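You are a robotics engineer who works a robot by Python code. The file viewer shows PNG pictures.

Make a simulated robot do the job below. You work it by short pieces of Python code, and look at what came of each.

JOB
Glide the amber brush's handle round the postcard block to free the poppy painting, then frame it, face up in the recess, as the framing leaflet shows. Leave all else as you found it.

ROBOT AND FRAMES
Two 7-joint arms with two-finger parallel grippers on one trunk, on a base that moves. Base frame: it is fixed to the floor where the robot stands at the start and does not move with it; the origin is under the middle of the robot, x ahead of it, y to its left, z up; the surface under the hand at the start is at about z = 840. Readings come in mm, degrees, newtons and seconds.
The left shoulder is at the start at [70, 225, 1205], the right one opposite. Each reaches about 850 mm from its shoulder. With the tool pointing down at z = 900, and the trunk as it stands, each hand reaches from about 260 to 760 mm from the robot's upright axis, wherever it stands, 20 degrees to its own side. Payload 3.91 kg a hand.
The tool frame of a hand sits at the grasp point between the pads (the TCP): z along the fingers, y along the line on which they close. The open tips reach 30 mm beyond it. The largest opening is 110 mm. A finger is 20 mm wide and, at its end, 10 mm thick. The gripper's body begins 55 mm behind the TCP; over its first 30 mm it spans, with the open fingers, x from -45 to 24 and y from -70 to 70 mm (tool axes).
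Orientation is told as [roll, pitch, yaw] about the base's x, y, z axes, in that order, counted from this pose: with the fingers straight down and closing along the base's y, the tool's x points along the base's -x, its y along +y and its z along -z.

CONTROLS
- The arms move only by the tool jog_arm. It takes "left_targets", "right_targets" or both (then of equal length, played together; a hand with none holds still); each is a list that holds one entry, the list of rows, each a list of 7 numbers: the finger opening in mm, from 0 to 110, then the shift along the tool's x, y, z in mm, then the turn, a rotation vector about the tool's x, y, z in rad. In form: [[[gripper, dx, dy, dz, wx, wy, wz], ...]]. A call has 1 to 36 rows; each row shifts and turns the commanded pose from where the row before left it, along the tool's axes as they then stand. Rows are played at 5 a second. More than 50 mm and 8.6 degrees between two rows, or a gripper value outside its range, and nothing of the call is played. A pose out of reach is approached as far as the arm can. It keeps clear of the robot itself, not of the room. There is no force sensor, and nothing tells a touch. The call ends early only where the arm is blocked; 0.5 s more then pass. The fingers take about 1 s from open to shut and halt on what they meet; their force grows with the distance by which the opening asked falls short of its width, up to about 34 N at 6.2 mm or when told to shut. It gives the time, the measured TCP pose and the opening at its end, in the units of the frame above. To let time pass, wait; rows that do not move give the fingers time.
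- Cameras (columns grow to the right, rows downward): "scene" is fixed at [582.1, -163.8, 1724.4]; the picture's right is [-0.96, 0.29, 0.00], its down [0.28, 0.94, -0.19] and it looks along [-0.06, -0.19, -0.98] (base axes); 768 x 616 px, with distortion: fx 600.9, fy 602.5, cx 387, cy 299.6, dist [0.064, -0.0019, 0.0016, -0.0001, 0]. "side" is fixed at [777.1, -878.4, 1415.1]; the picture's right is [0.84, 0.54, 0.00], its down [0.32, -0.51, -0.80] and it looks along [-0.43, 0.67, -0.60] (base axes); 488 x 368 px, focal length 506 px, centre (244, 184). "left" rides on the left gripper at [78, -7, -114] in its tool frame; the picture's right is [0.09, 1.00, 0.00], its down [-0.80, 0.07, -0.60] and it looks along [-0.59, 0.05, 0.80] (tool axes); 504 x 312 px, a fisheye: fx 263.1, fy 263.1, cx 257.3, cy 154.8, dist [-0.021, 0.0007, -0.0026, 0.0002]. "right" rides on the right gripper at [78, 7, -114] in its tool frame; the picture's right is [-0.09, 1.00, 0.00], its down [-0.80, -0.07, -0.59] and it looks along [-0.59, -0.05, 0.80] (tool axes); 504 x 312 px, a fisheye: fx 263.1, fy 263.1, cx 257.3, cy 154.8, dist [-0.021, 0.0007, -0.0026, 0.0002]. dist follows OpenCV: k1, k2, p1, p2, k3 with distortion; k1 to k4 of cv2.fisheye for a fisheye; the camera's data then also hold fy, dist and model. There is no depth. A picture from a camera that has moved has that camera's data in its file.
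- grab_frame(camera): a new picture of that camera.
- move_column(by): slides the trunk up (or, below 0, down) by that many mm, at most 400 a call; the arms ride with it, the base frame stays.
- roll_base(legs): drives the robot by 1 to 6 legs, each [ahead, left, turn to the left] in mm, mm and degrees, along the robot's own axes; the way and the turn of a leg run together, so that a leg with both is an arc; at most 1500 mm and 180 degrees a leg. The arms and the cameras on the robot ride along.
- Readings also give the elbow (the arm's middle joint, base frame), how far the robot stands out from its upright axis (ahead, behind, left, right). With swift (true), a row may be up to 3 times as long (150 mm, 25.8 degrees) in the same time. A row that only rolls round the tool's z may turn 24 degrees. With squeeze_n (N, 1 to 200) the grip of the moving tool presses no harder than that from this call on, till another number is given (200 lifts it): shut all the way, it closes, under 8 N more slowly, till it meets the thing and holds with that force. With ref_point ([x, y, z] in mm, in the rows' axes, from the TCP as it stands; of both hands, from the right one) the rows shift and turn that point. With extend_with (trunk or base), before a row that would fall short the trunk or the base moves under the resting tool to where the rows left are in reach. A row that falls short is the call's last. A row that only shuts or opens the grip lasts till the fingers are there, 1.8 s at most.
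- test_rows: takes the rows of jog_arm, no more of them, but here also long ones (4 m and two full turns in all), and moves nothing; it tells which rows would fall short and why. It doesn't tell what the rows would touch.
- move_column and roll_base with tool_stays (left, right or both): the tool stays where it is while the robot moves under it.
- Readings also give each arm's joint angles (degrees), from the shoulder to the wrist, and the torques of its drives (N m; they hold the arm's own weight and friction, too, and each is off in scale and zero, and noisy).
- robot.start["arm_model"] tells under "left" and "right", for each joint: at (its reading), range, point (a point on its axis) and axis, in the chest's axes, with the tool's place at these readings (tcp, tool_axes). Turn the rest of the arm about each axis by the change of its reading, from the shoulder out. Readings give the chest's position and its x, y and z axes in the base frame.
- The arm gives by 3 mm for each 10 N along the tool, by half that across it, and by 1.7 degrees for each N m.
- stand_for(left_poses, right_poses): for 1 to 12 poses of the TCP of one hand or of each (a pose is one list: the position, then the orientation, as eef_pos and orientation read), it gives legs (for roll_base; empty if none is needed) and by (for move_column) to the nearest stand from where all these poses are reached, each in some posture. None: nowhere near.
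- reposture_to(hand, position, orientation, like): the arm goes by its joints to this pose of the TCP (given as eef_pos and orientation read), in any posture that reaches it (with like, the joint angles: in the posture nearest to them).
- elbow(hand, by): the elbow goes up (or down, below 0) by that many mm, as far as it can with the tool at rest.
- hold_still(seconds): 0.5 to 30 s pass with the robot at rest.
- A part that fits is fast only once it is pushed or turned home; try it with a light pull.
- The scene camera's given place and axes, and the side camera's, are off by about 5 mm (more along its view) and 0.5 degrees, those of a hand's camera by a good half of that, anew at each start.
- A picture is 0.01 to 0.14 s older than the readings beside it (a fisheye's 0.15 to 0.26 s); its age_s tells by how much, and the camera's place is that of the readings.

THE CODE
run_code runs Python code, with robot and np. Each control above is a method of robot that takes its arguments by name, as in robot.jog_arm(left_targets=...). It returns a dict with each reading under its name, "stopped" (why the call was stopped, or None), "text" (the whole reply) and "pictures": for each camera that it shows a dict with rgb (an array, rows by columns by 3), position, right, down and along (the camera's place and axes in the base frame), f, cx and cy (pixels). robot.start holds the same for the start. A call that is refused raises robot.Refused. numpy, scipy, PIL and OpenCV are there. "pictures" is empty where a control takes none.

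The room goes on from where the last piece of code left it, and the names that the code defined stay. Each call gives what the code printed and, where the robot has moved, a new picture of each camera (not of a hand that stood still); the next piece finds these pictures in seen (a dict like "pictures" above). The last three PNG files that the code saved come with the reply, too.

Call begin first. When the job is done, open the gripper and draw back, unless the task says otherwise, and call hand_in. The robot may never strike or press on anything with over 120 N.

Request:
begin()

```text
The code runs in /workdir/runs/start0.
time: 0.0
left_eef_pos: [481.5, -10.4, 1075.7]
left_orientation: [0.0, 0.2, -0.1]
left_opening: 110.1
left_joint angles: [144.3, -2.3, -136.0, 93.7, -37.7, 51.3, -172.2]
left_joint torques: [13.8, 5.22, 3.81, -6.47, 0.09, 0.04, 0.1]
left_elbow: [254.3, 200.1, 1440.6]
right_eef_pos: [343.8, -533.5, 955.7]
right_orientation: [0.1, 0.1, 0.0]
right_opening: 109.9
right_joint angles: [2.6, 120.6, -28.3, 106.3, -57.5, 22.6, 104.4]
right_joint torques: [7.1, 14.42, 7.0, -5.41, 0.15, 0.04, -0.02]
right_elbow: [82.2, -486.7, 1352.4]
trunk travel left (down, up): [-700.0, 240.0]
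robot x, y, heading: [2.2, 0.5, -0.1]
stands out: [528.0, 265.0, 286.0, 604.0]
chest position: [4.3, -3.8, 1204.5]
chest axes: [[1.0, 0.0, -0.0033], [0.0, 1.0, 0.0024], [0.0033, -0.0024, 1.0]]
at 0 s; pictures: scene, right, left, side
```

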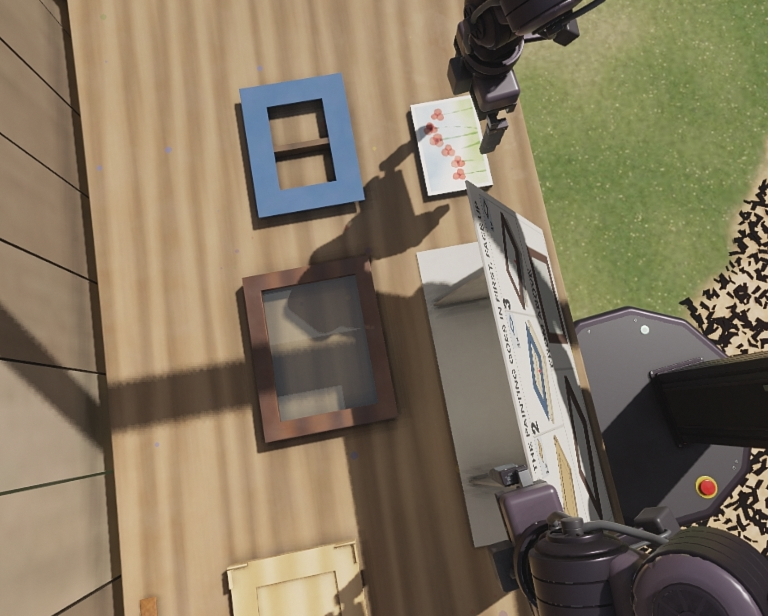

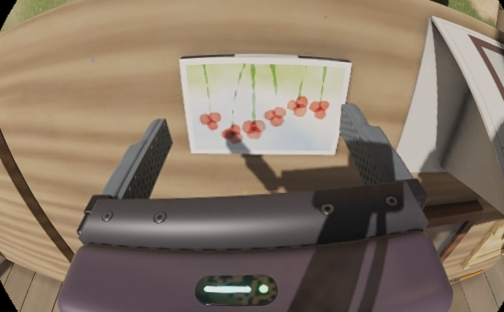

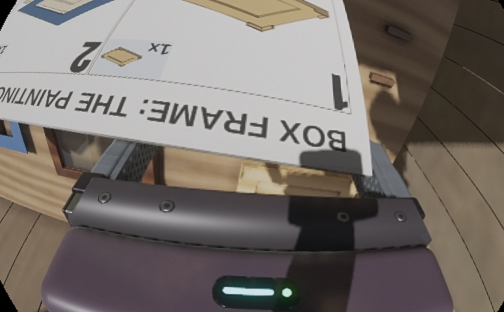

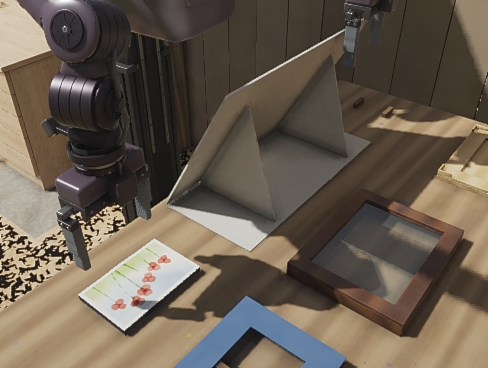

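```python
from PIL import Image
import cv2, json
P=robot.start['pictures']
print(robot.start.keys())
for k,v in P.items():
    print(k,{a:(b if a!='rgb' else b.shape) for a,b in v.items()})
def save(img,name,scale=2,crop=None):
    im=Image.fromarray(img)
    if crop: im=im.crop(crop)
    im=im.resize((int(im.width*scale),int(im.height*scale)),Image.LANCZOS)
    im.save(name)
save(P['scene']['rgb'],'scene.png',2)
save(P['side']['rgb'],'side.png',3)
save(P['left']['rgb'],'left.png',3)
print(json.dumps(robot.start['arm_model']))
```

```text
dict_keys(['stopped', 'text', 'time', 'left_eef_pos', 'left_orientation', 'left_opening', 'left_joint angles', 'left_joint torques', 'left_elbow', 'right_eef_pos', 'right_orientation', 'right_opening', 'right_joint angles', 'right_joint torques', 'right_elbow', 'trunk travel left (down, up)', 'robot x, y, heading', 'stands out', 'chest position', 'chest axes', 'pictures', 'arm_model'])
scene {'position': array([ 582.1, -163.8, 1724.4]), 'right': array([-0.9583,  0.2859,  0.    ]), 'down': array([ 0.2804,  0.9401, -0.194 ]), 'along': array([-0.0555, -0.1859, -0.981 ]), 'f': 600.9, 'cx': 387.0, 'cy': 299.6, 'fy': 602.5, 'dist': array([ 0.064 , -0.0019,  0.0016, -0.0001,  0.    ]), 'model': 'radial', 'age_s': 0.043, 'rgb': (616, 768, 3)}
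right {'position': array([ 266.3, -526.8, 1069.6]), 'right': array([8.720e-02, 9.962e-01, 7.000e-04]), 'down': array([ 0.8027, -0.0706,  0.5921]), 'along': array([ 0.5899, -0.0511, -0.8058]), 'f': 263.1, 'cx': 257.3, 'cy': 154.8, 'fy': 263.1, 'dist': array([-0.021 ,  0.0007, -0.0026,  0.0002]), 'model': 'fisheye', 'age_s': 0.17, 'rgb': (312, 504, 3)}
left {'position': array([ 404.9,  -16.8, 1190.8]), 'right': array([-0.086 ,  0.9963,  0.0019]), 'down': array([0.8011, 0.068 , 0.5948]), 'along': array([ 0.5924,  0.0527, -0.804 ]), 'f': 263.1, 'cx': 257.3, 'cy': 154.8, 'fy': 263.1, 'dist': array([-0.021 ,  0.0007, -0.0026,  0.0002]), 'model': 'fisheye', 'age_s': 0.183, 'rgb': (312, 504, 3)}
side {'position': array([ 777.1, -878.4, 1415.1]), 'right': array([0.8435, 0.5371, 0.    ]), 'down': array([ 0.3224, -0.5063, -0.7999]), 'along': array([-0.4296,  0.6747, -0.6002]), 'f': 505.5, 'cx': 244.0, 'cy': 184.0, 'age_s': 0.043, 'rgb': (368, 488, 3)}
{"left": {"at": [144.34, -2.32, -136.0, 93.65, -37.66, 51.31, -172.21], "range": [[-66.0, 170.0], [-23.0, 147.0], [-147.0, 147.0], [2.0, 144.0], [-84.0, 84.0], [-115.0, 115.0], [-172.0, 172.0]], "point": [[66.1, 157.9, 0.0], [66.1, 227.9, -0.1], [118.3, 224.4, 73.1], [251.4, 202.4, 235.2], [415.2, 3.8, 111.4], [473.4, -4.4, 64.9], [473.7, -4.6, 9.9]], "axis": [[0.0, -1.0, 0.0024], [-0.8144, 0.0014, 0.5803], [-0.5798, 0.0385, -0.8138], [0.5826, 0.7179, -0.3811], [-0.6149, 0.0827, -0.7843], [0.1365, 0.9906, -0.0026], [-0.0056, 0.0034, 1.0]], "slides": [false, false, false, false, false, false, false], "tcp": [474.5, -5.0, -125.1], "tool_axes": [[-1.0, 0.0009, -0.0056], [0.0009, 1.0, -0.0034], [0.0056, -0.0034, -1.0]]}, "right": {"at": [2.63, 120.62, -28.33, 106.29, -57.46, 22.57, 104.45], "range": [[-66.0, 170.0], [-23.0, 147.0], [-147.0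, 147.0], [2.0, 144.0], [-84.0, 84.0], [-115.0, 115.0], [-172.0, 172.0]], "point": [[66.1, -152.1, 0.8], [66.1, -222.1, 0.9], [63.8, -299.5, 46.9], [76.5, -484.8, 146.9], [329.1, -500.3, 14.2], [336.6, -528.4, -54.9], [336.9, -528.6, -109.9]], "axis": [[0.0, -1.0, 0.0024], [-0.9988, -0.0001, -0.0491], [-0.025, -0.8594, 0.5107], [0.4367, 0.4501, 0.7789], [0.2282, -0.8929, 0.3881], [0.9685, 0.2491, 0.0036], [0.0047, -0.0036, -1.0]], "slides": [false, false, false, false, false, false, false], "tcp": [337.5, -529.1, -244.9], "tool_axes": [[-1.0, 0.0004, -0.0047], [0.0004, 1.0, -0.0036], [0.0047, -0.0036, -1.0]]}}
at 0 s; pictures: scene.png, side.png, left.png
```

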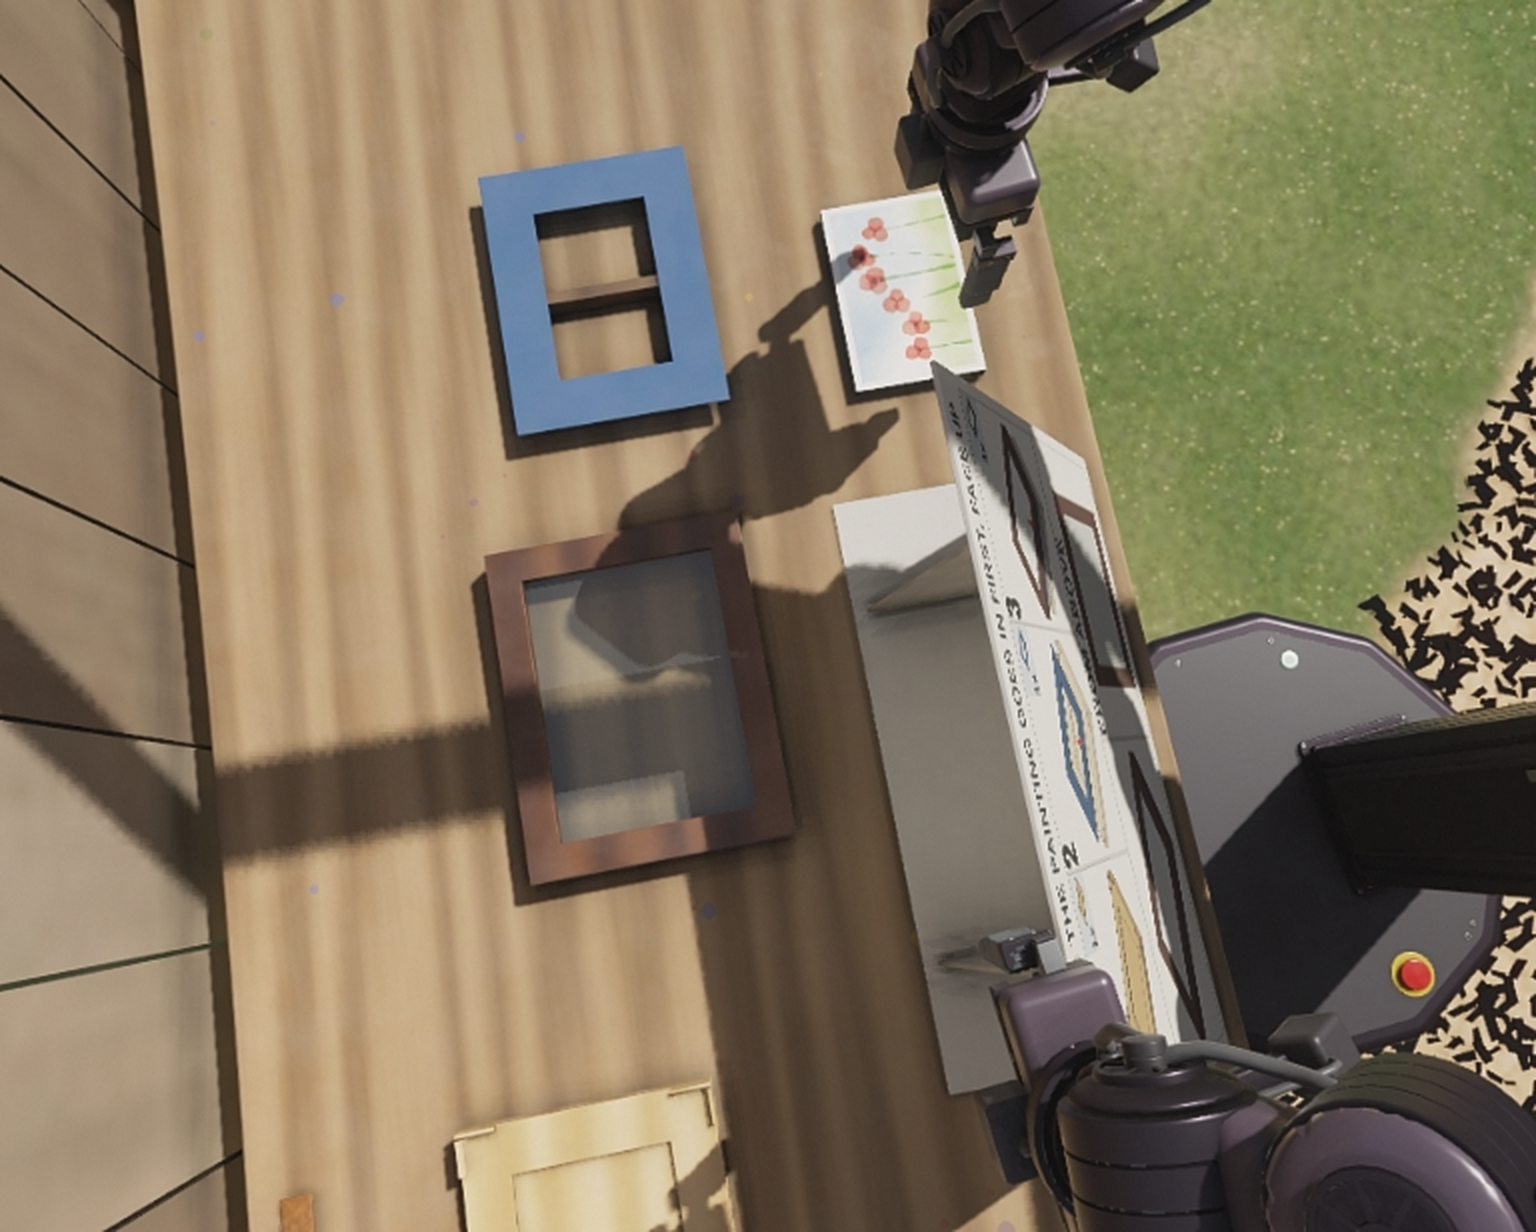

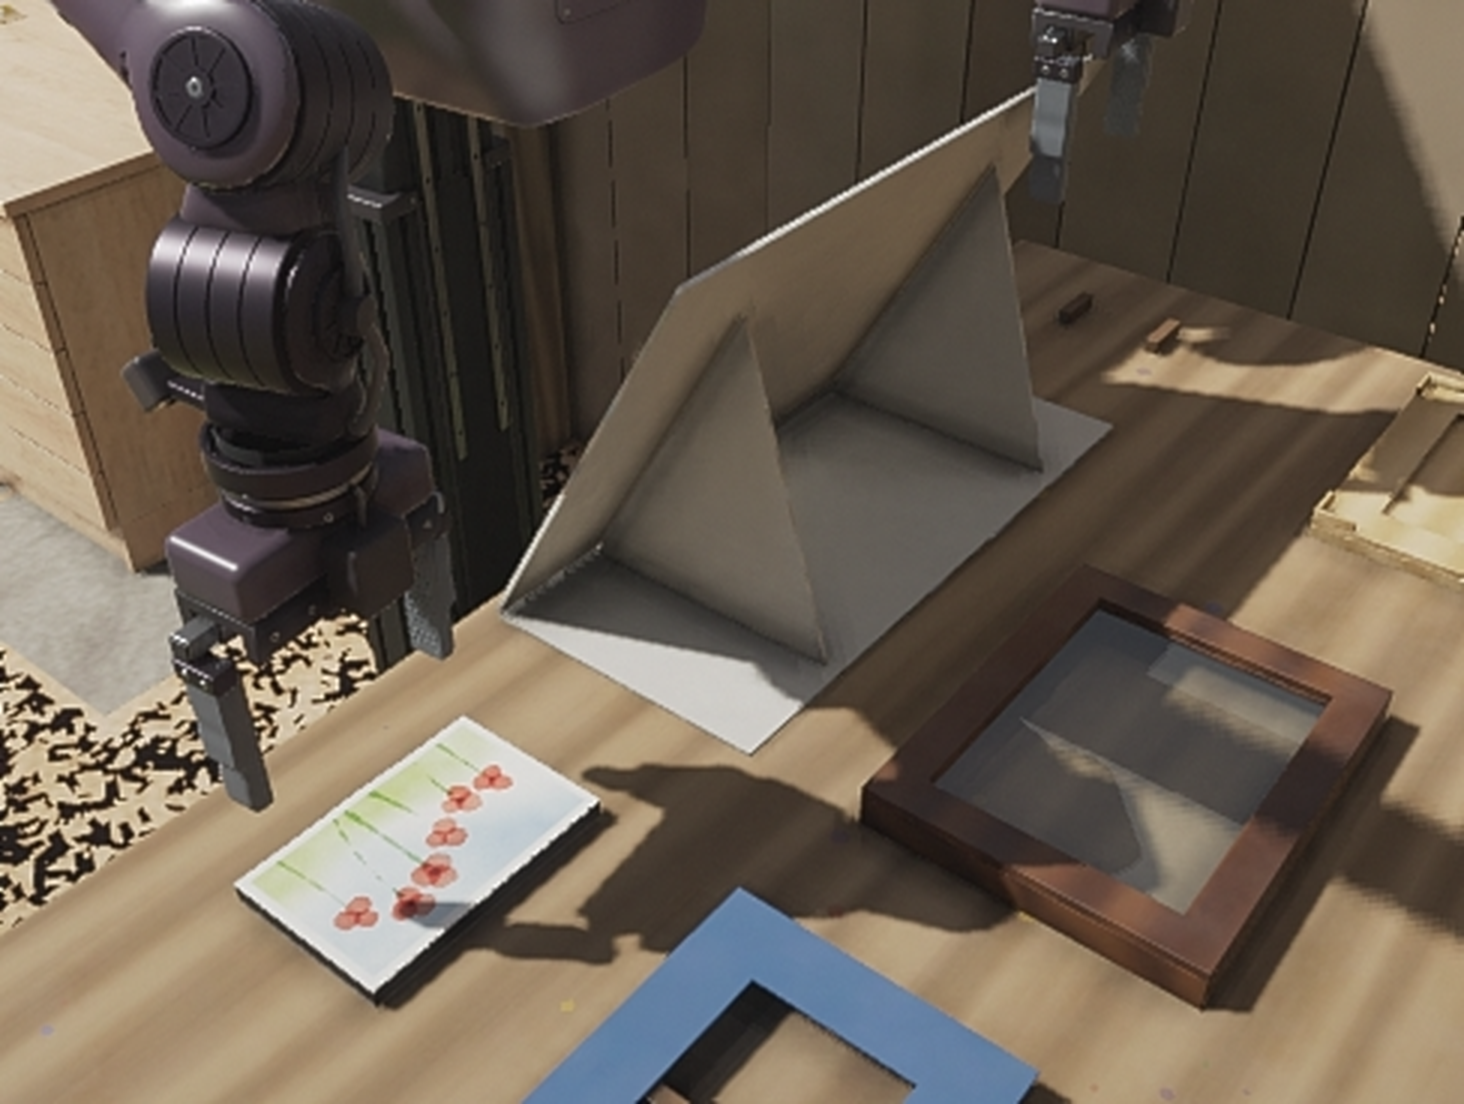

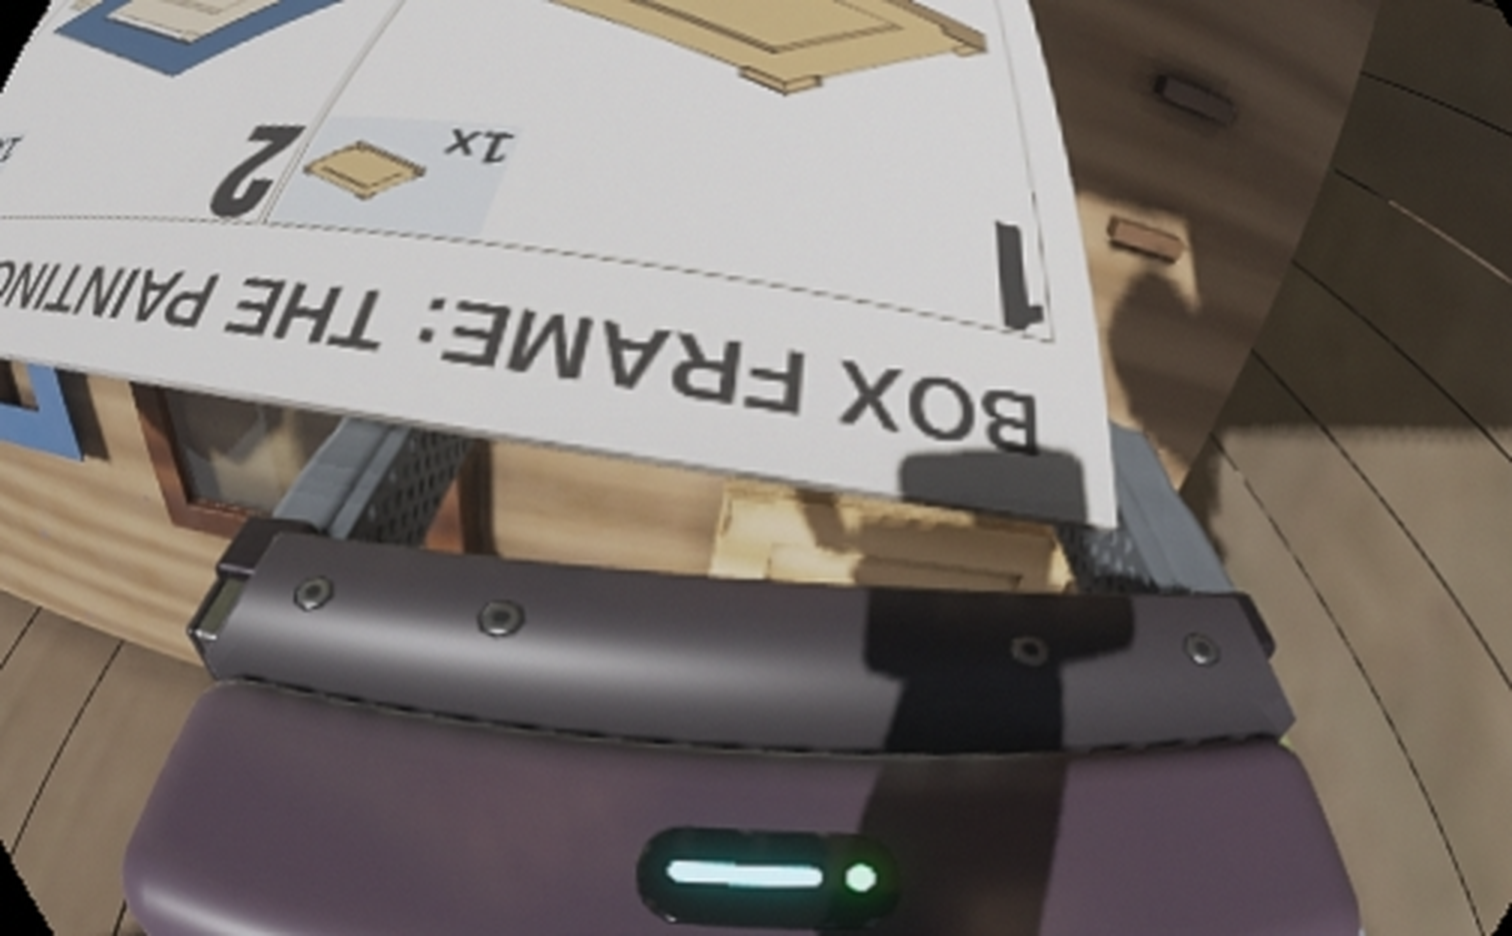

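```python
from scipy.spatial.transform import Rotation as Rot
from scipy.optimize import least_squares
np.set_printoptions(precision=1,suppress=True,linewidth=150)
R0=np.diag([-1.,1,-1])
def o2R(o): return Rot.from_euler('xyz',o,degrees=True).as_matrix()@R0
def R2o(R): return Rot.from_matrix(R@R0.T).as_euler('xyz',degrees=True)
def camK(c): return np.array([[c['f'],0,c['cx']],[0,c.get('fy',c['f']),c['cy']],[0,0,1.]])
def camR(c):
    M=np.array([c['right'],c['down'],c['along']],float)
    U,S,Vt=np.linalg.svd(M); return U@Vt
def ray(c,uv):
    uv=np.array(uv,float).reshape(-1,1,2); K=camK(c); m=c.get('model')
    if m=='fisheye':
        x=(uv[:,0,0]-K[0,2])/K[0,0]; y=(uv[:,0,1]-K[1,2])/K[1,1]
        td=np.hypot(x,y); t=td.copy(); k=c['dist']
        for _ in range(20):
            t=td/(1+k[0]*t**2+k[1]*t**4+k[2]*t**6+k[3]*t**8)
        s=np.where(td>1e-9,np.sin(t)/np.maximum(td,1e-9),1)
        d=np.c_[x*s,y*s,np.cos(t)]
    else:
        n=cv2.undistortPoints(uv,K,np.array(c['dist'],float) if m=='radial' else None).reshape(-1,2)
        d=np.c_[n,np.ones(len(n))]
    d=d@camR(c); d/=np.linalg.norm(d,axis=1)[:,None]
    return d
def proj(c,X):
    X=np.array(X,float).reshape(-1,3); p=(X-c['position'])@camR(c).T; K=camK(c); m=c.get('model')
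    if m=='fisheye':
        r=np.hypot(p[:,0],p[:,1]); t=np.arctan2(r,p[:,2]); k=c['dist']
        td=t*(1+k[0]*t**2+k[1]*t**4+k[2]*t**6+k[3]*t**8); s=td/np.maximum(r,1e-9)
        return np.c_[p[:,0]*s*K[0,0]+K[0,2],p[:,1]*s*K[1,1]+K[1,2]]
    x=p[:,0]/p[:,2]; y=p[:,1]/p[:,2]
    if m=='radial':
        k1,k2,p1,p2,k3=c['dist']; r2=x*x+y*y; f=1+k1*r2+k2*r2**2+k3*r2**3
        x,y=x*f+2*p1*x*y+p2*(r2+2*x*x), y*f+p1*(r2+2*y*y)+2*p2*x*y
    return np.c_[x*K[0,0]+K[0,2],y*K[1,1]+K[1,2]]
def onz(c,uv,z):
    d=ray(c,uv); t=(z-c['position'][2])/d[:,2]; return c['position']+d*t[:,None]
def tri(obs):
    A=np.zeros((3,3)); b=np.zeros(3)
    for c,uv in obs:
        d=ray(c,uv)[0]; M=np.eye(3)-np.outer(d,d); A+=M; b+=M@c['position']
    X=np.linalg.solve(A,b)
    return X,[float(np.round(np.linalg.norm(proj(c,X)[0]-np.array(uv)),1)) for c,uv in obs]
S=P['scene'];D=P['side'];Lc=P['left'];Rc=P['right']
def s2(u,v): return ((u+.5)/2-.5,(v+.5)/2-.5)
def s3(u,v): return ((u+.5)/3-.5,(v+.5)/3-.5)
print('leaf top R',tri([(S,s2(932,361)),(D,s3(679,287))]))
print('leaf base R far',tri([(S,s2(833,506)),(D,s3(751,752))]))
print('leaf base L far',tri([(S,s2(948,1093)),(D,s3(1111,426))]))
print('leaf base R near',tri([(S,s2(1086,461)),(D,s3(502,611))]))
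for n,a,b in [('blk1',(821,211),(376,989)),('blk2',(856,390),(600,802)),('blk3',(985,369),(464,716)),
  ('fr1',(485,556),(1212,977)),('fr2',(738,510),(864,787)),('fr3',(795,833),(1088,565)),('fr4',(531,885),(1391,692)),('mat',(729,399),(740,887)),('mat2',(518,435),(1037,1072))]:
    print(n,tri([(S,s2(*a)),(D,s3(*b))]))
print(onz(Lc,s3(1115,527),1085),onz(Lc,s3(1190,100),848),onz(Lc,s3(1145,240),848))
print(onz(D,s3(1075,308),848),onz(D,s3(1162,335),848))
```

```text
leaf top R (array([ 429.8, -381.2, 1108.2]), [2.1, 1.7])
leaf base R far (array([ 471.8, -385.1,  848.8]), [1.5, 1.4])
leaf base L far (array([515.4,  30.3, 845.9]), [1.0, 0.7])
leaf base R near (array([ 280.6, -362.7,  847.7]), [3.3, 2.7])
blk1 (array([ 414.4, -609.9,  859.8]), [2.8, 3.2])
blk2 (array([ 430.4, -464.1,  857.9]), [2.1, 2.1])
blk3 (array([ 331.2, -452. ,  857.4]), [2.0, 1.8])
fr1 (array([ 727.4, -415.9,  872.4]), [1.1, 1.3])
fr2 (array([ 543.4, -396.1,  871.7]), [2.1, 2.1])
fr3 (array([ 569., -163.,  870.]), [1.3, 1.0])
fr4 (array([ 750.3, -182.6,  871.3]), [0.5, 0.5])
mat (array([ 525.1, -481.1,  869.2]), [1.7, 1.8])
mat2 (array([ 682. , -498.9,  870. ]), [1.0, 1.2])
[[ 491.9   56.6 1085. ]] [[429.8 181.3 848. ]] [[504.8 176.  848. ]]
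[[426.2 178.3 848. ]] [[499.7 172.8 848. ]]
at 0 s; pictures: none, as the robot has not moved
```

```python
st=dict(robot.start)
grip={'left':110.,'right':110.}
def upd(r):
    global st
    for k,v in r.items():
        if k not in('pictures',): st[k]=v
    return r
def pose(h): return np.array(st[h+'_eef_pos'],float), o2R(st[h+'_orientation'])
cmd={h:pose(h) for h in('left','right')}
def mkrows(p0,Ra,way,g0,step=25,astep=6):
    # way: list of (p,R,g[,step])
    rows=[];p=p0.copy();R=Ra.copy();g=g0
    for w in way:
        p1=np.array(w[0],float) if w[0] is not None else p.copy()
        R1=w[1] if len(w)>1 and w[1] is not None else R.copy()
        g1=w[2] if len(w)>2 and w[2] is not None else g
        s=w[3] if len(w)>3 else step
        rv=Rot.from_matrix(R.T@R1).as_rotvec()
        n=max(1,int(np.ceil(np.linalg.norm(p1-p)/s-1e-6)),int(np.ceil(np.degrees(np.linalg.norm(rv))/astep-1e-6)))
        dp=(p1-p)/n
        for i in range(n):
            rows.append([float(g1),*map(float,R.T@dp),*map(float,rv/n)])
            R=R@Rot.from_rotvec(rv/n).as_matrix(); p=p+dp
        g=g1
    return rows,p,R,g
def report(h):
    print(h,'pos',np.array(st[h+'_eef_pos']),'ori',np.array(st[h+'_orientation']),'open',st[h+'_opening'],'| cmd',cmd[h][0],R2o(cmd[h][1]),'| J',st[h+'_joint angles'],'t',st['time'],'stopped',st['stopped'])
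def go(h,way,step=25,astep=6,quiet=False,**kw):
    rows,p,R,g=mkrows(*cmd[h],way,grip[h],step,astep)
    r=None
    for i in range(0,len(rows),36):
        r=upd(robot.jog_arm(**{h+'_targets':[rows[i:i+36]]},**kw))
        if r['stopped']:
            print('STOPPED',r['text']); cmd[h]=pose(h); grip[h]=g; report(h); return r
    cmd[h]=(p,R); grip[h]=g
    if not quiet: report(h)
    return r
def test(h,way,step=45,astep=8):
    rows,p,R,g=mkrows(*cmd[h],way,grip[h],step,astep)
    r=robot.test_rows(**{h+'_targets':[rows[:36]]})
    print(len(rows),r['text'] if isinstance(r,dict) else r)
def Rd(yaw=0,pitch=0,roll=0): return o2R([roll,pitch,yaw])
p=cmd['left'][0]
r=go('left',[(p+[12,0,0],None,None,6),(p+[20,0,130],None,None,20)])
print(r['text'])
test('left',[([500,200,1200],Rd(0))])
test('left',[([600,200,1200],Rd(0))])
```

```text
left pos [ 500.8   -9.9 1207.5] ori [ 0.   0.2 -0.1] open 110.1 | cmd [ 501.5  -10.4 1205.7] [-0.   0.2 -0.1] | J [156.5, -7.3, -143.4, 80.8, -30.9, 73.7, -173.5] t 3.0 stopped None
time: 3.0
left_eef_pos: [500.8, -9.9, 1207.5]
left_orientation: [0.0, 0.2, -0.1]
left_opening: 110.1
left_joint angles: [156.5, -7.3, -143.4, 80.8, -30.9, 73.7, -173.5]
left_joint torques: [13.05, 6.98, 1.52, -7.95, -0.03, -0.04, 0.11]
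left_elbow: [204.4, 175.1, 1468.7]
right_eef_pos: [343.8, -533.5, 955.6]
right_orientation: [0.1, 0.2, 0.0]
right_opening: 109.9
right_joint angles: [2.5, 120.6, -28.2, 106.2, -57.5, 22.6, 104.4]
right_joint torques: [6.74, 14.54, 7.41, -5.97, 0.12, 0.04, 0.0]
right_elbow: [82.2, -486.7, 1352.4]
left joints allow a turn about the tool's z of: [0.0, -360.0]
trunk travel left (down, up): [-700.0, 240.0]
robot x, y, heading: [2.2, 0.5, -0.1]
stands out: [546.0, 265.0, 284.0, 604.0]
chest position: [4.2, -3.9, 1204.5]
chest axes: [[1.0, 0.0, -0.0031], [0.0, 1.0, 0.0024], [0.0031, -0.0024, 1.0]]
5 left hand would fall short: row 1, 2, 3, 4, 5 (row 1: joint 3, 7 at its end (1 is at the shoulder); short by 15.0 mm and 0.0 degrees; another posture of the arm reaches the last pose; with extend_with the robot looks for a place from which the rows are in reach)
6 left hand would fall short: row 1, 2, 3, 4, 5, 6 (row 1: joint 3, 7 at its end (1 is at the shoulder); short by 21.0 mm and 0.0 degrees; the last pose is in reach with the trunk moved by 50.0 mm; with extend_with the robot looks for a place from which the rows are in reach)
at 3 s; pictures: scene, left, side
```

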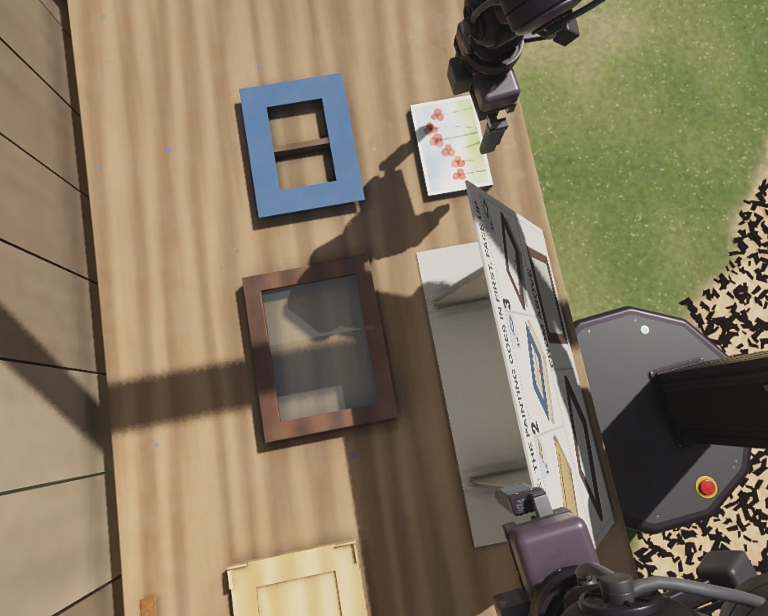

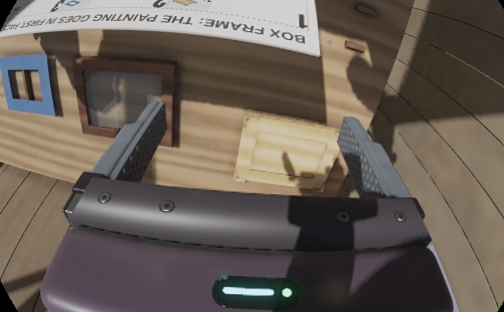

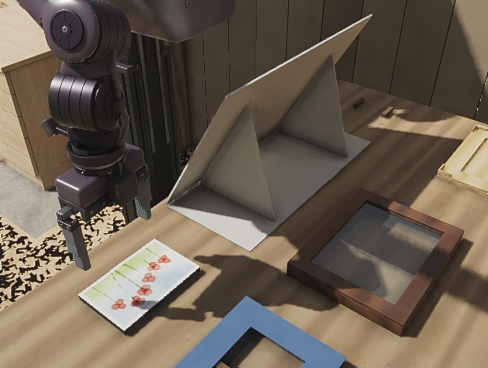

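```python
AM=robot.start['arm_model']
def chest():
    A=np.array(st['chest axes'],float).T; U,_,Vt=np.linalg.svd(A)
    return np.array(st['chest position'],float),U@Vt
def fk_chest(h,q):
    m=AM[h]; T=np.eye(4); pts=[]
    for i in range(7):
        a=np.array(m['axis'][i],float); a/=np.linalg.norm(a); p=np.array(m['point'][i],float)
        pts.append(T[:3,:3]@p+T[:3,3])
        Ri=Rot.from_rotvec(a*np.radians(q[i]-m['at'][i])).as_matrix()
        Ti=np.eye(4); Ti[:3,:3]=Ri; Ti[:3,3]=p-Ri@p; T=T@Ti
    return T[:3,:3]@np.array(m['tcp'])+T[:3,3], T[:3,:3]@np.array(m['tool_axes'],float).T, np.array(pts)
def fk(h,q,ch=None):
    c,A=ch or chest(); p,R,pts=fk_chest(h,q); return A@p+c,A@R,pts@A.T+c
for h in('left','right'):
    p,R,pts=fk(h,st[h+'_joint angles']); print(h,p,R2o(R),pose(h)[0]); print(pts)
def ik(h,p,R,q0,ch=None,w=0.05,margin=3):
    lo,hi=np.array(AM[h]['range']).T; lo=lo+margin; hi=hi-margin; q0=np.clip(np.array(q0,float),lo+.01,hi-.01)
    ch=ch or chest()
    def f(q):
        pp,RR,_=fk(h,q,ch); U,_,Vt=np.linalg.svd(RR); RR=U@Vt
        return np.r_[pp-p,300*Rot.from_matrix(RR@R.T).as_rotvec(),w*(q-q0)]
    s=least_squares(f,q0,bounds=(lo,hi),max_nfev=60)
    return s.x,np.linalg.norm(s.fun[:6])
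def iks(h,p,R,n=25,ch=None,seed=0):
    lo,hi=np.array(AM[h]['range']).T; rg=np.random.default_rng(seed); out=[]
    for i in range(n):
        q,e=ik(h,np.array(p,float),R,lo+(hi-lo)*rg.random(7),ch,w=0.01)
        if e<1.5: out.append((min(np.min(q-lo),np.min(hi-q)),q))
    out.sort(key=lambda t:-t[0]); return out
Lc=seen['left']
save(Lc['rgb'],'left.png',3)
print('table left edge',onz(Lc,[(400,10),(385,80),(368,130)],846))
print('table far edge',onz(S,[(67,0),(98,283),(122,600)],846))
print('table near edge',onz(S,[(520,110),(560,270),(628,540)],846))
print('orange',onz(S,[(148,597),(148,615)],855))
print('back',onz(S,[(227,568),(355,542)],862),onz(Lc,[(245,113),(235,180),(322,192)],862))
for m,q in iks('left',[400,100,1200],Rd(0),15): print(round(m),q,fk('left',q)[2][3])
```

```text
left [ 497.    -7.1 1210. ] [-0.1 -0.1 -0. ] [ 500.8   -9.9 1207.5]
[[  70.3  154.  1204.7]
 [  70.3  224.  1204.7]
 [ 105.9  212.5 1286.6]
 [ 203.   174.  1469.8]
 [ 425.2    1.3 1420.9]
 [ 496.7   -7.  1400. ]
 [ 496.8   -7.  1345. ]]
right [ 341.2 -532.6  957.3] [-0.1 -0.1  0. ] [ 343.8 -533.5  955.6]
[[  70.3 -156.  1204.7]
 [  70.3 -226.  1204.7]
 [  68.2 -303.5 1250.5]
 [  81.5 -489.1 1349.9]
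 [ 333.7 -504.3 1216.5]
 [ 341.  -532.3 1147.3]
 [ 341.1 -532.4 1092.3]]
table left edge [[407.9 256.  846. ]
 [559.7 260.3 846. ]
 [682.6 257.  846. ]]
table far edge [[ 883.3 -944.1  846. ]
 [ 934.2 -476.5  846. ]
 [ 983.6  -43.9  846. ]]
table near edge [[ 244.8 -561.6  846. ]
 [ 271.3 -299.5  846. ]
 [ 314.    80.2  846. ]]
orange [[947.  -38.3 855. ]
 [951.  -17.4 855. ]]
back [[839.2 -42.1 862. ]
 [668.8 -23.  862. ]] [[661.9 -19.  862. ]
 [839.5 -31.7 862. ]
 [863.  186.2 862. ]]
3 [ 162.3   20.5 -128.9  108.9  -63.4   60.1  169. ] [ 169.1  314.6 1473.8]
at 3 s; pictures: left.png
```

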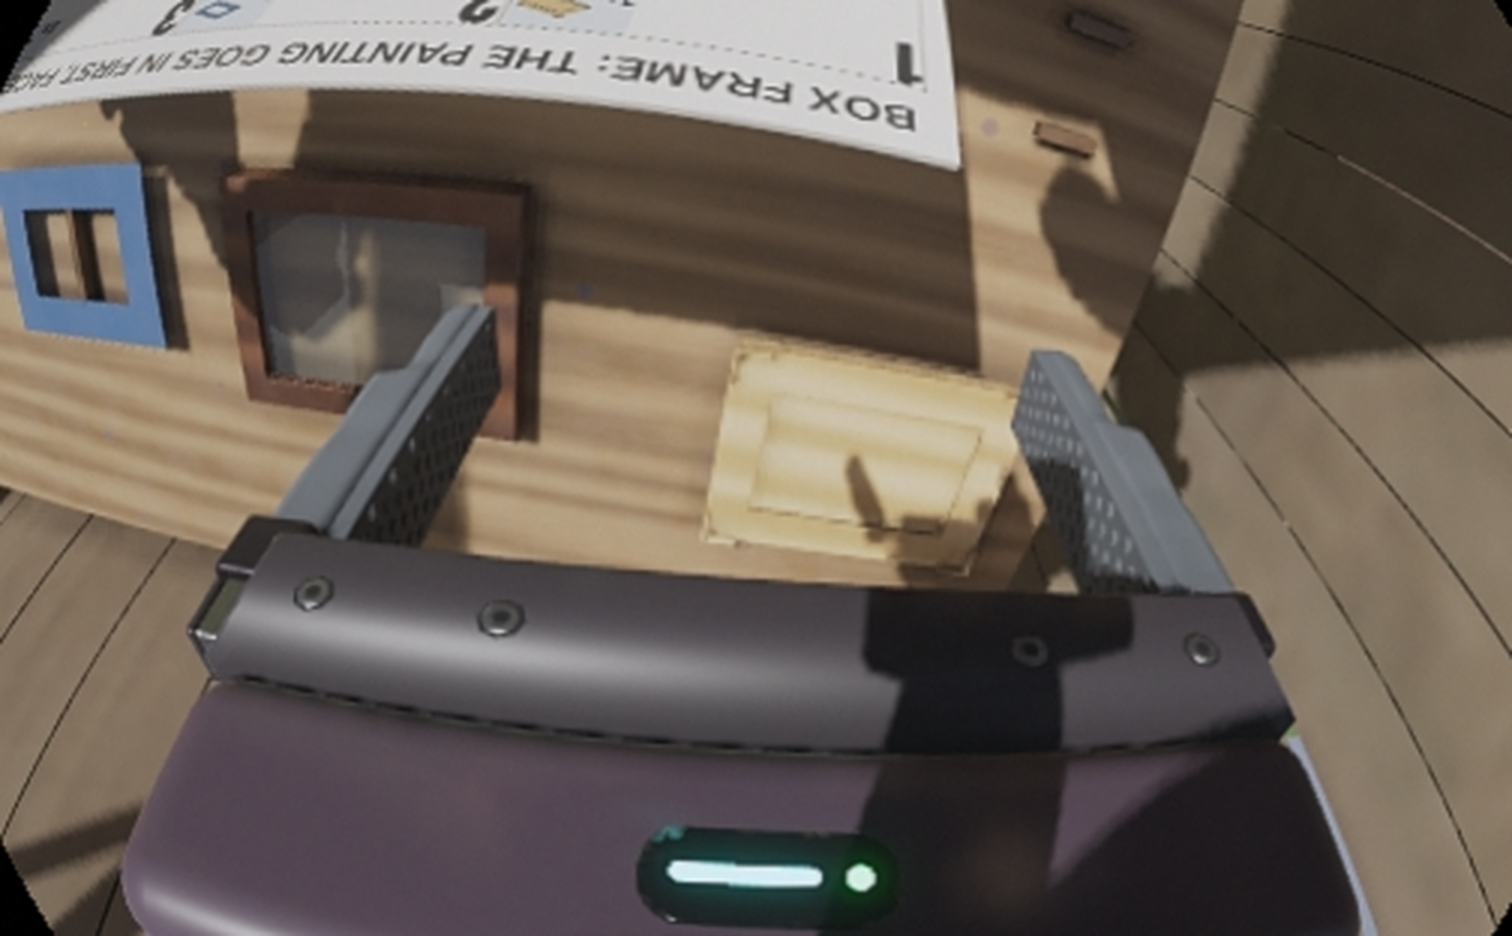

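```python
def column(by,**kw):
    c0=np.array(st['chest position'])
    r=upd(robot.move_column(by=by,**kw))
    for h in('left','right'): cmd[h]=pose(h)
    print('col',st['chest position'],st['stopped'],st['trunk travel left (down, up)'])
    return r
column(130)
report('left');report('right')
test('right',[([330,-620,1130],Rd(-45,-20))])
r=go('right',[([330,-620,1130],Rd(-45,-20))])
a=r['pictures']['right']; save(a['rgb'],'a.png',2.5)
```

```text
col [3.3, -3.1, 1332.3] None [-830.0, 110.0]
left pos [ 502.3   -9.4 1337.4] ori [0.1 0.2 0. ] open 110.1 | cmd [ 502.3   -9.4 1337.4] [0.1 0.2 0. ] | J [156.9, -7.6, -144.2, 80.7, -28.9, 74.3, -172.2] t 5.1 stopped None
right pos [ 344.8 -533.5 1084.5] ori [0.1 0.2 0. ] open 109.9 | cmd [ 344.8 -533.5 1084.5] [0.1 0.2 0. ] | J [2.8, 120.7, -28.3, 106.3, -57.7, 22.8, 104.4] t 5.1 stopped None
7 every row is in reach
right pos [ 325.4 -619.  1132.5] ori [  0.1 -20.2 -45. ] open 109.9 | cmd [ 330. -620. 1130.] [ -0. -20. -45.] | J [28.4, 126.7, -50.9, 109.8, -49.1, 9.0, 140.5] t 7.9 stopped None
Traceback (most recent call last):
  File "code5", line 12, in <module>
    a=r['pictures']['right']; save(a['rgb'],'a.png',2.5)
      ~~~~~~~~~~~~~^^^^^^^^^
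KeyError: 'right'
at 8 s; pictures: scene, right, left, side
```

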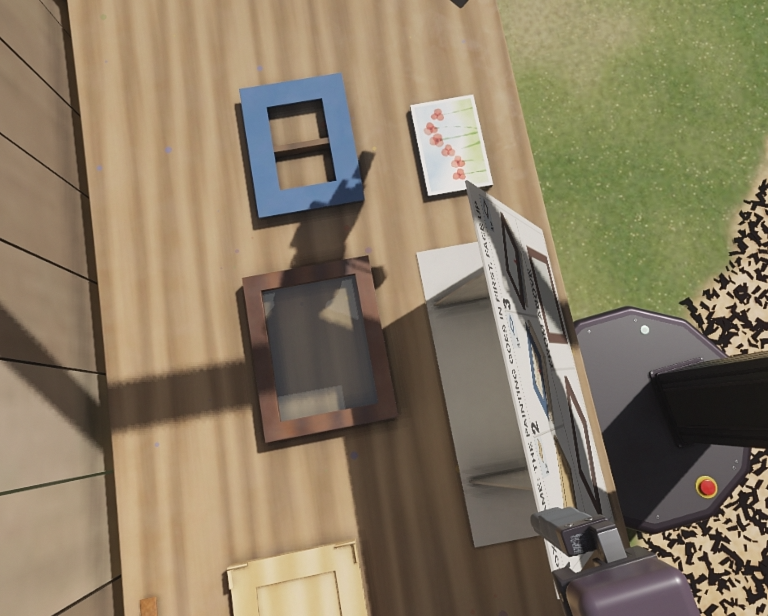

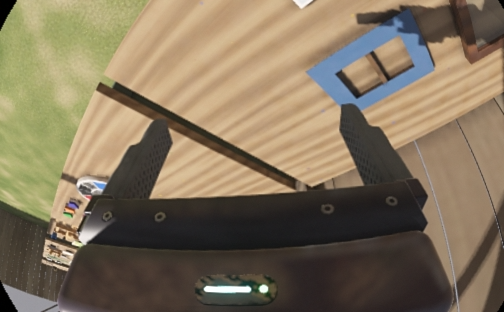

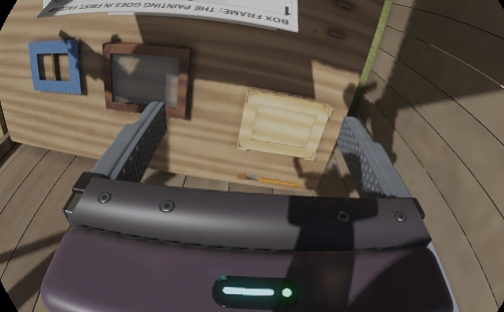

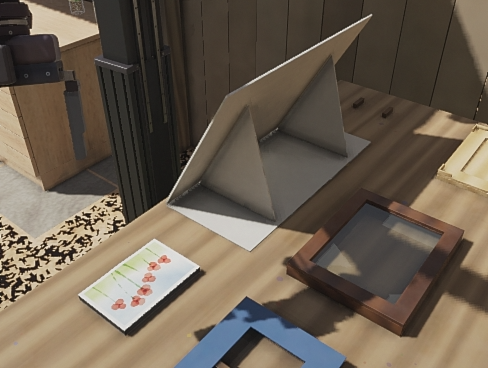

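```python
def grab(c):
    r=robot.grab_frame(camera=c); return r['pictures'][c]
save(seen['left']['rgb'],'a.png',6,(200,70,380,210))
save(seen['right']['rgb'],'b.png',6,(20,140,180,290))
Lc=seen['left']
print(onz(Lc,[(238,176),(305,186)],850))
```

```text
[[951.1 -27.5 850. ]
 [975.8 185.6 850. ]]
at 8 s; pictures: a.png, b.png
```

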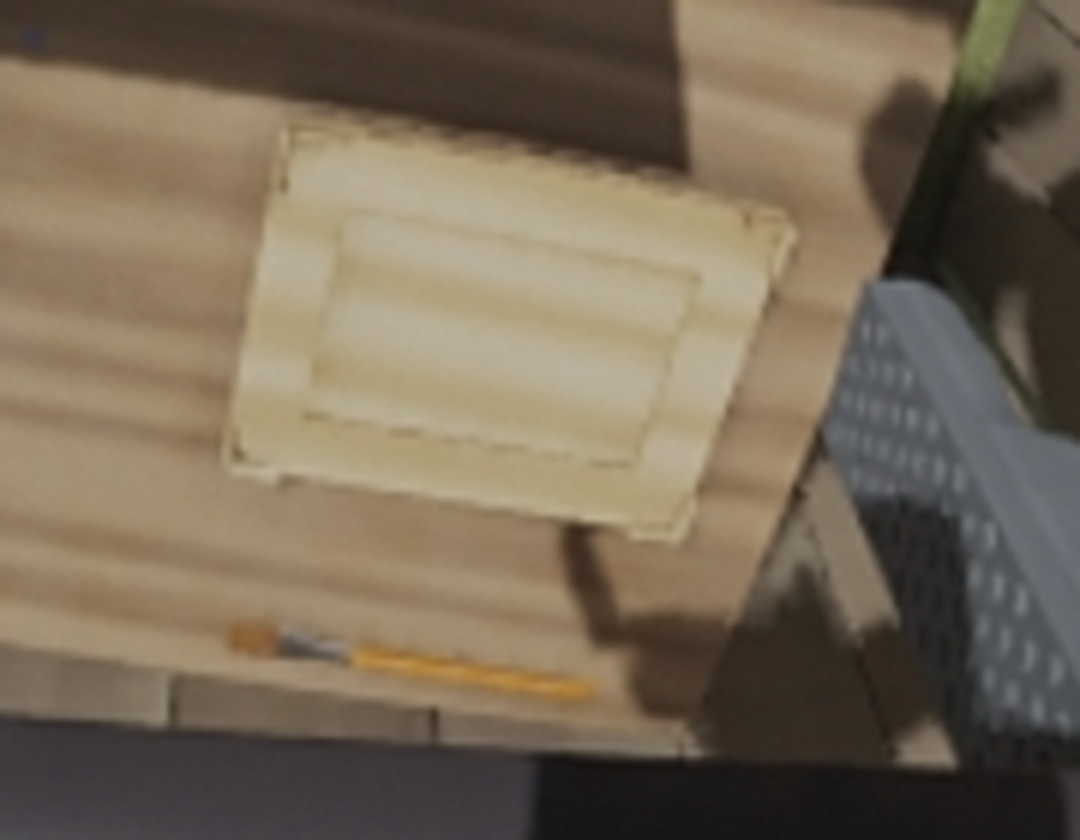

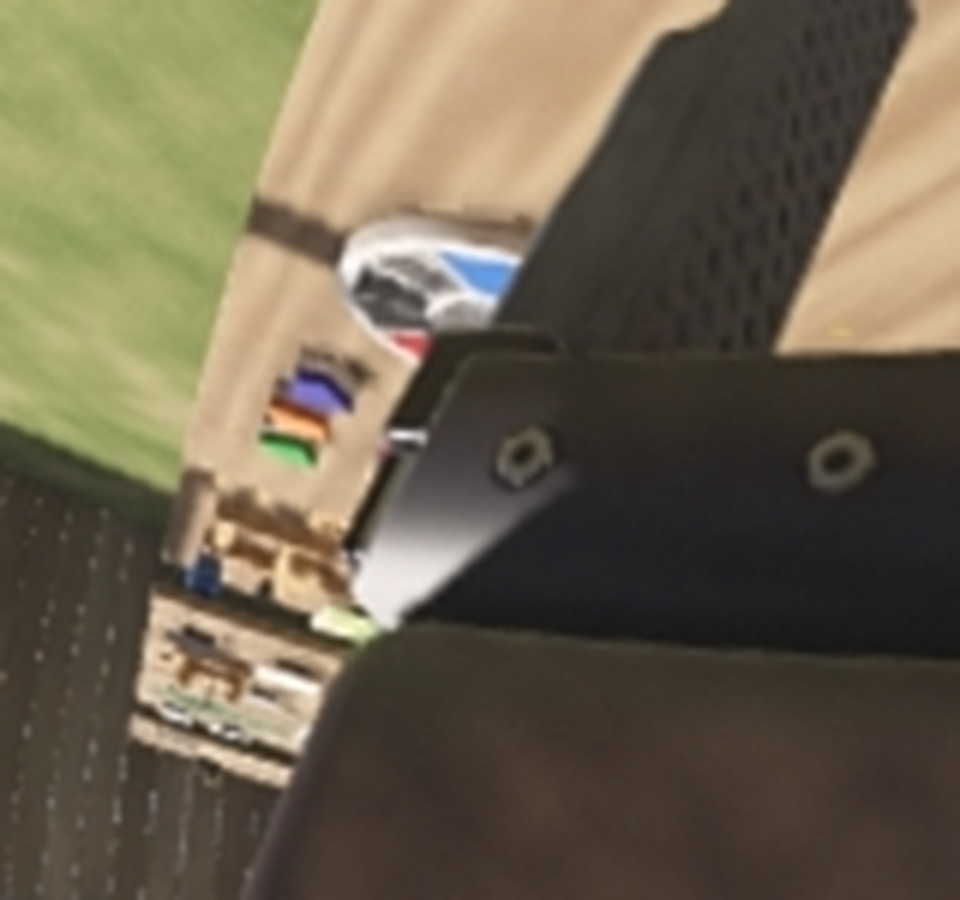

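```python
test('right',[([330,-500,1170],Rd(0,0)),([310,-300,1150],Rd(0,0)),([300,-170,1150],Rd(0,0))])
test('right',[([330,-500,1170],Rd(20,0)),([310,-300,1150],Rd(20,0)),([300,-230,1150],Rd(20,0))])
def rect(c,O,U,V,w,h,res=0.4):
    # sample plane: O origin (top-left), U right unit, V down unit
    us,vs=np.meshgrid(np.arange(0,w,res),np.arange(0,h,res))
    X=np.array(O,float)+us[...,None]*np.array(U,float)+vs[...,None]*np.array(V,float)
    uv=proj(c,X.reshape(-1,3)).reshape(us.shape+(2,)).astype(np.float32)
    return cv2.remap(c['rgb'],uv[...,0],uv[...,1],cv2.INTER_CUBIC)
```

```text
15 right hand would fall short: row 14, 15 (row 14: joint 4, 5 at its end (1 is at the shoulder); short by 35.0 mm and 0.0 degrees; the last pose is in reach with the trunk moved by -150.0 mm; with extend_with the robot looks for a place from which the rows are in reach)
16 right hand would fall short: row 16 (row 16: joint 4, 5 at its end (1 is at the shoulder); short by 35.0 mm and 0.0 degrees; the last pose is in reach with the trunk moved by -100.0 mm; with extend_with the robot looks for a place from which the rows are in reach)
at 8 s; pictures: scene, side
```

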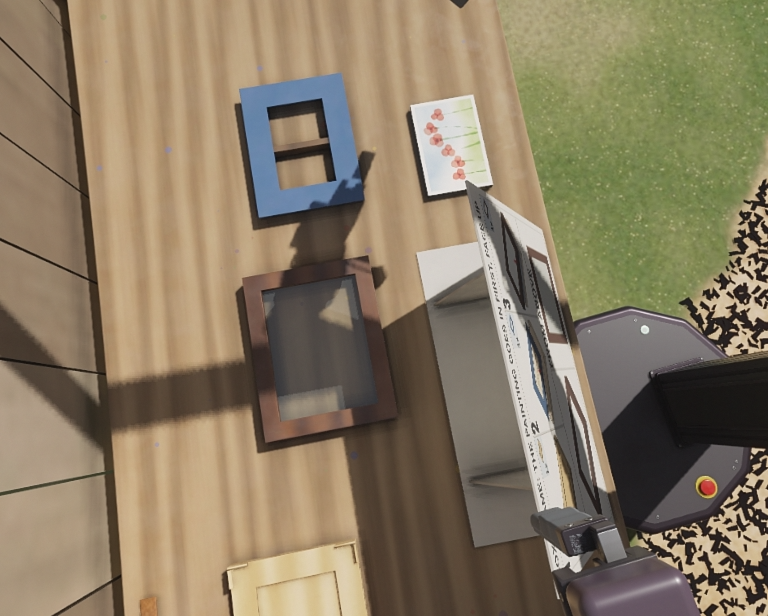

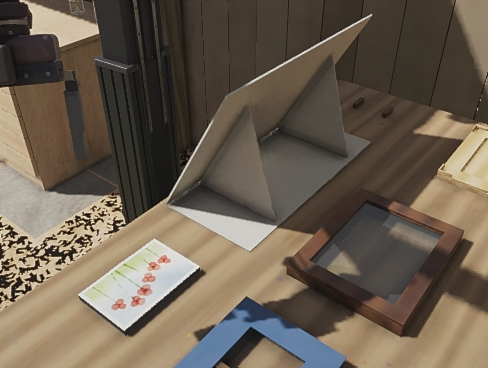

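```python
r=go('right',[([330,-500,1170],Rd(0,0)),([315,-310,1150],Rd(15,0))])
a=grab('right'); 
TR=np.array([430,-381,1108.]); BR=np.array([281,-363,848.]); Uh=np.array([-43.6,-415.4,0]); Uh/=np.linalg.norm(Uh)
Vh=(BR-TR); Hh=np.linalg.norm(Vh); Vh/=Hh
TL=TR-Uh*420
save(rect(a,TL-Uh*15-Vh*15,Uh,Vh,450,330,0.33),'a.png',1)
save(a['rgb'][::-1,::-1],'b.png',3)
```

```text
right pos [ 312.8 -311.1 1150.5] ori [ 0.   0.  14.9] open 109.9 | cmd [ 315. -310. 1150.] [ 0.  0. 15.] | J [3.6, 129.6, 1.5, 141.5, -59.8, 27.2, 133.4] t 11.9 stopped None
at 12 s; pictures: scene, right, side, a.png, b.png
```

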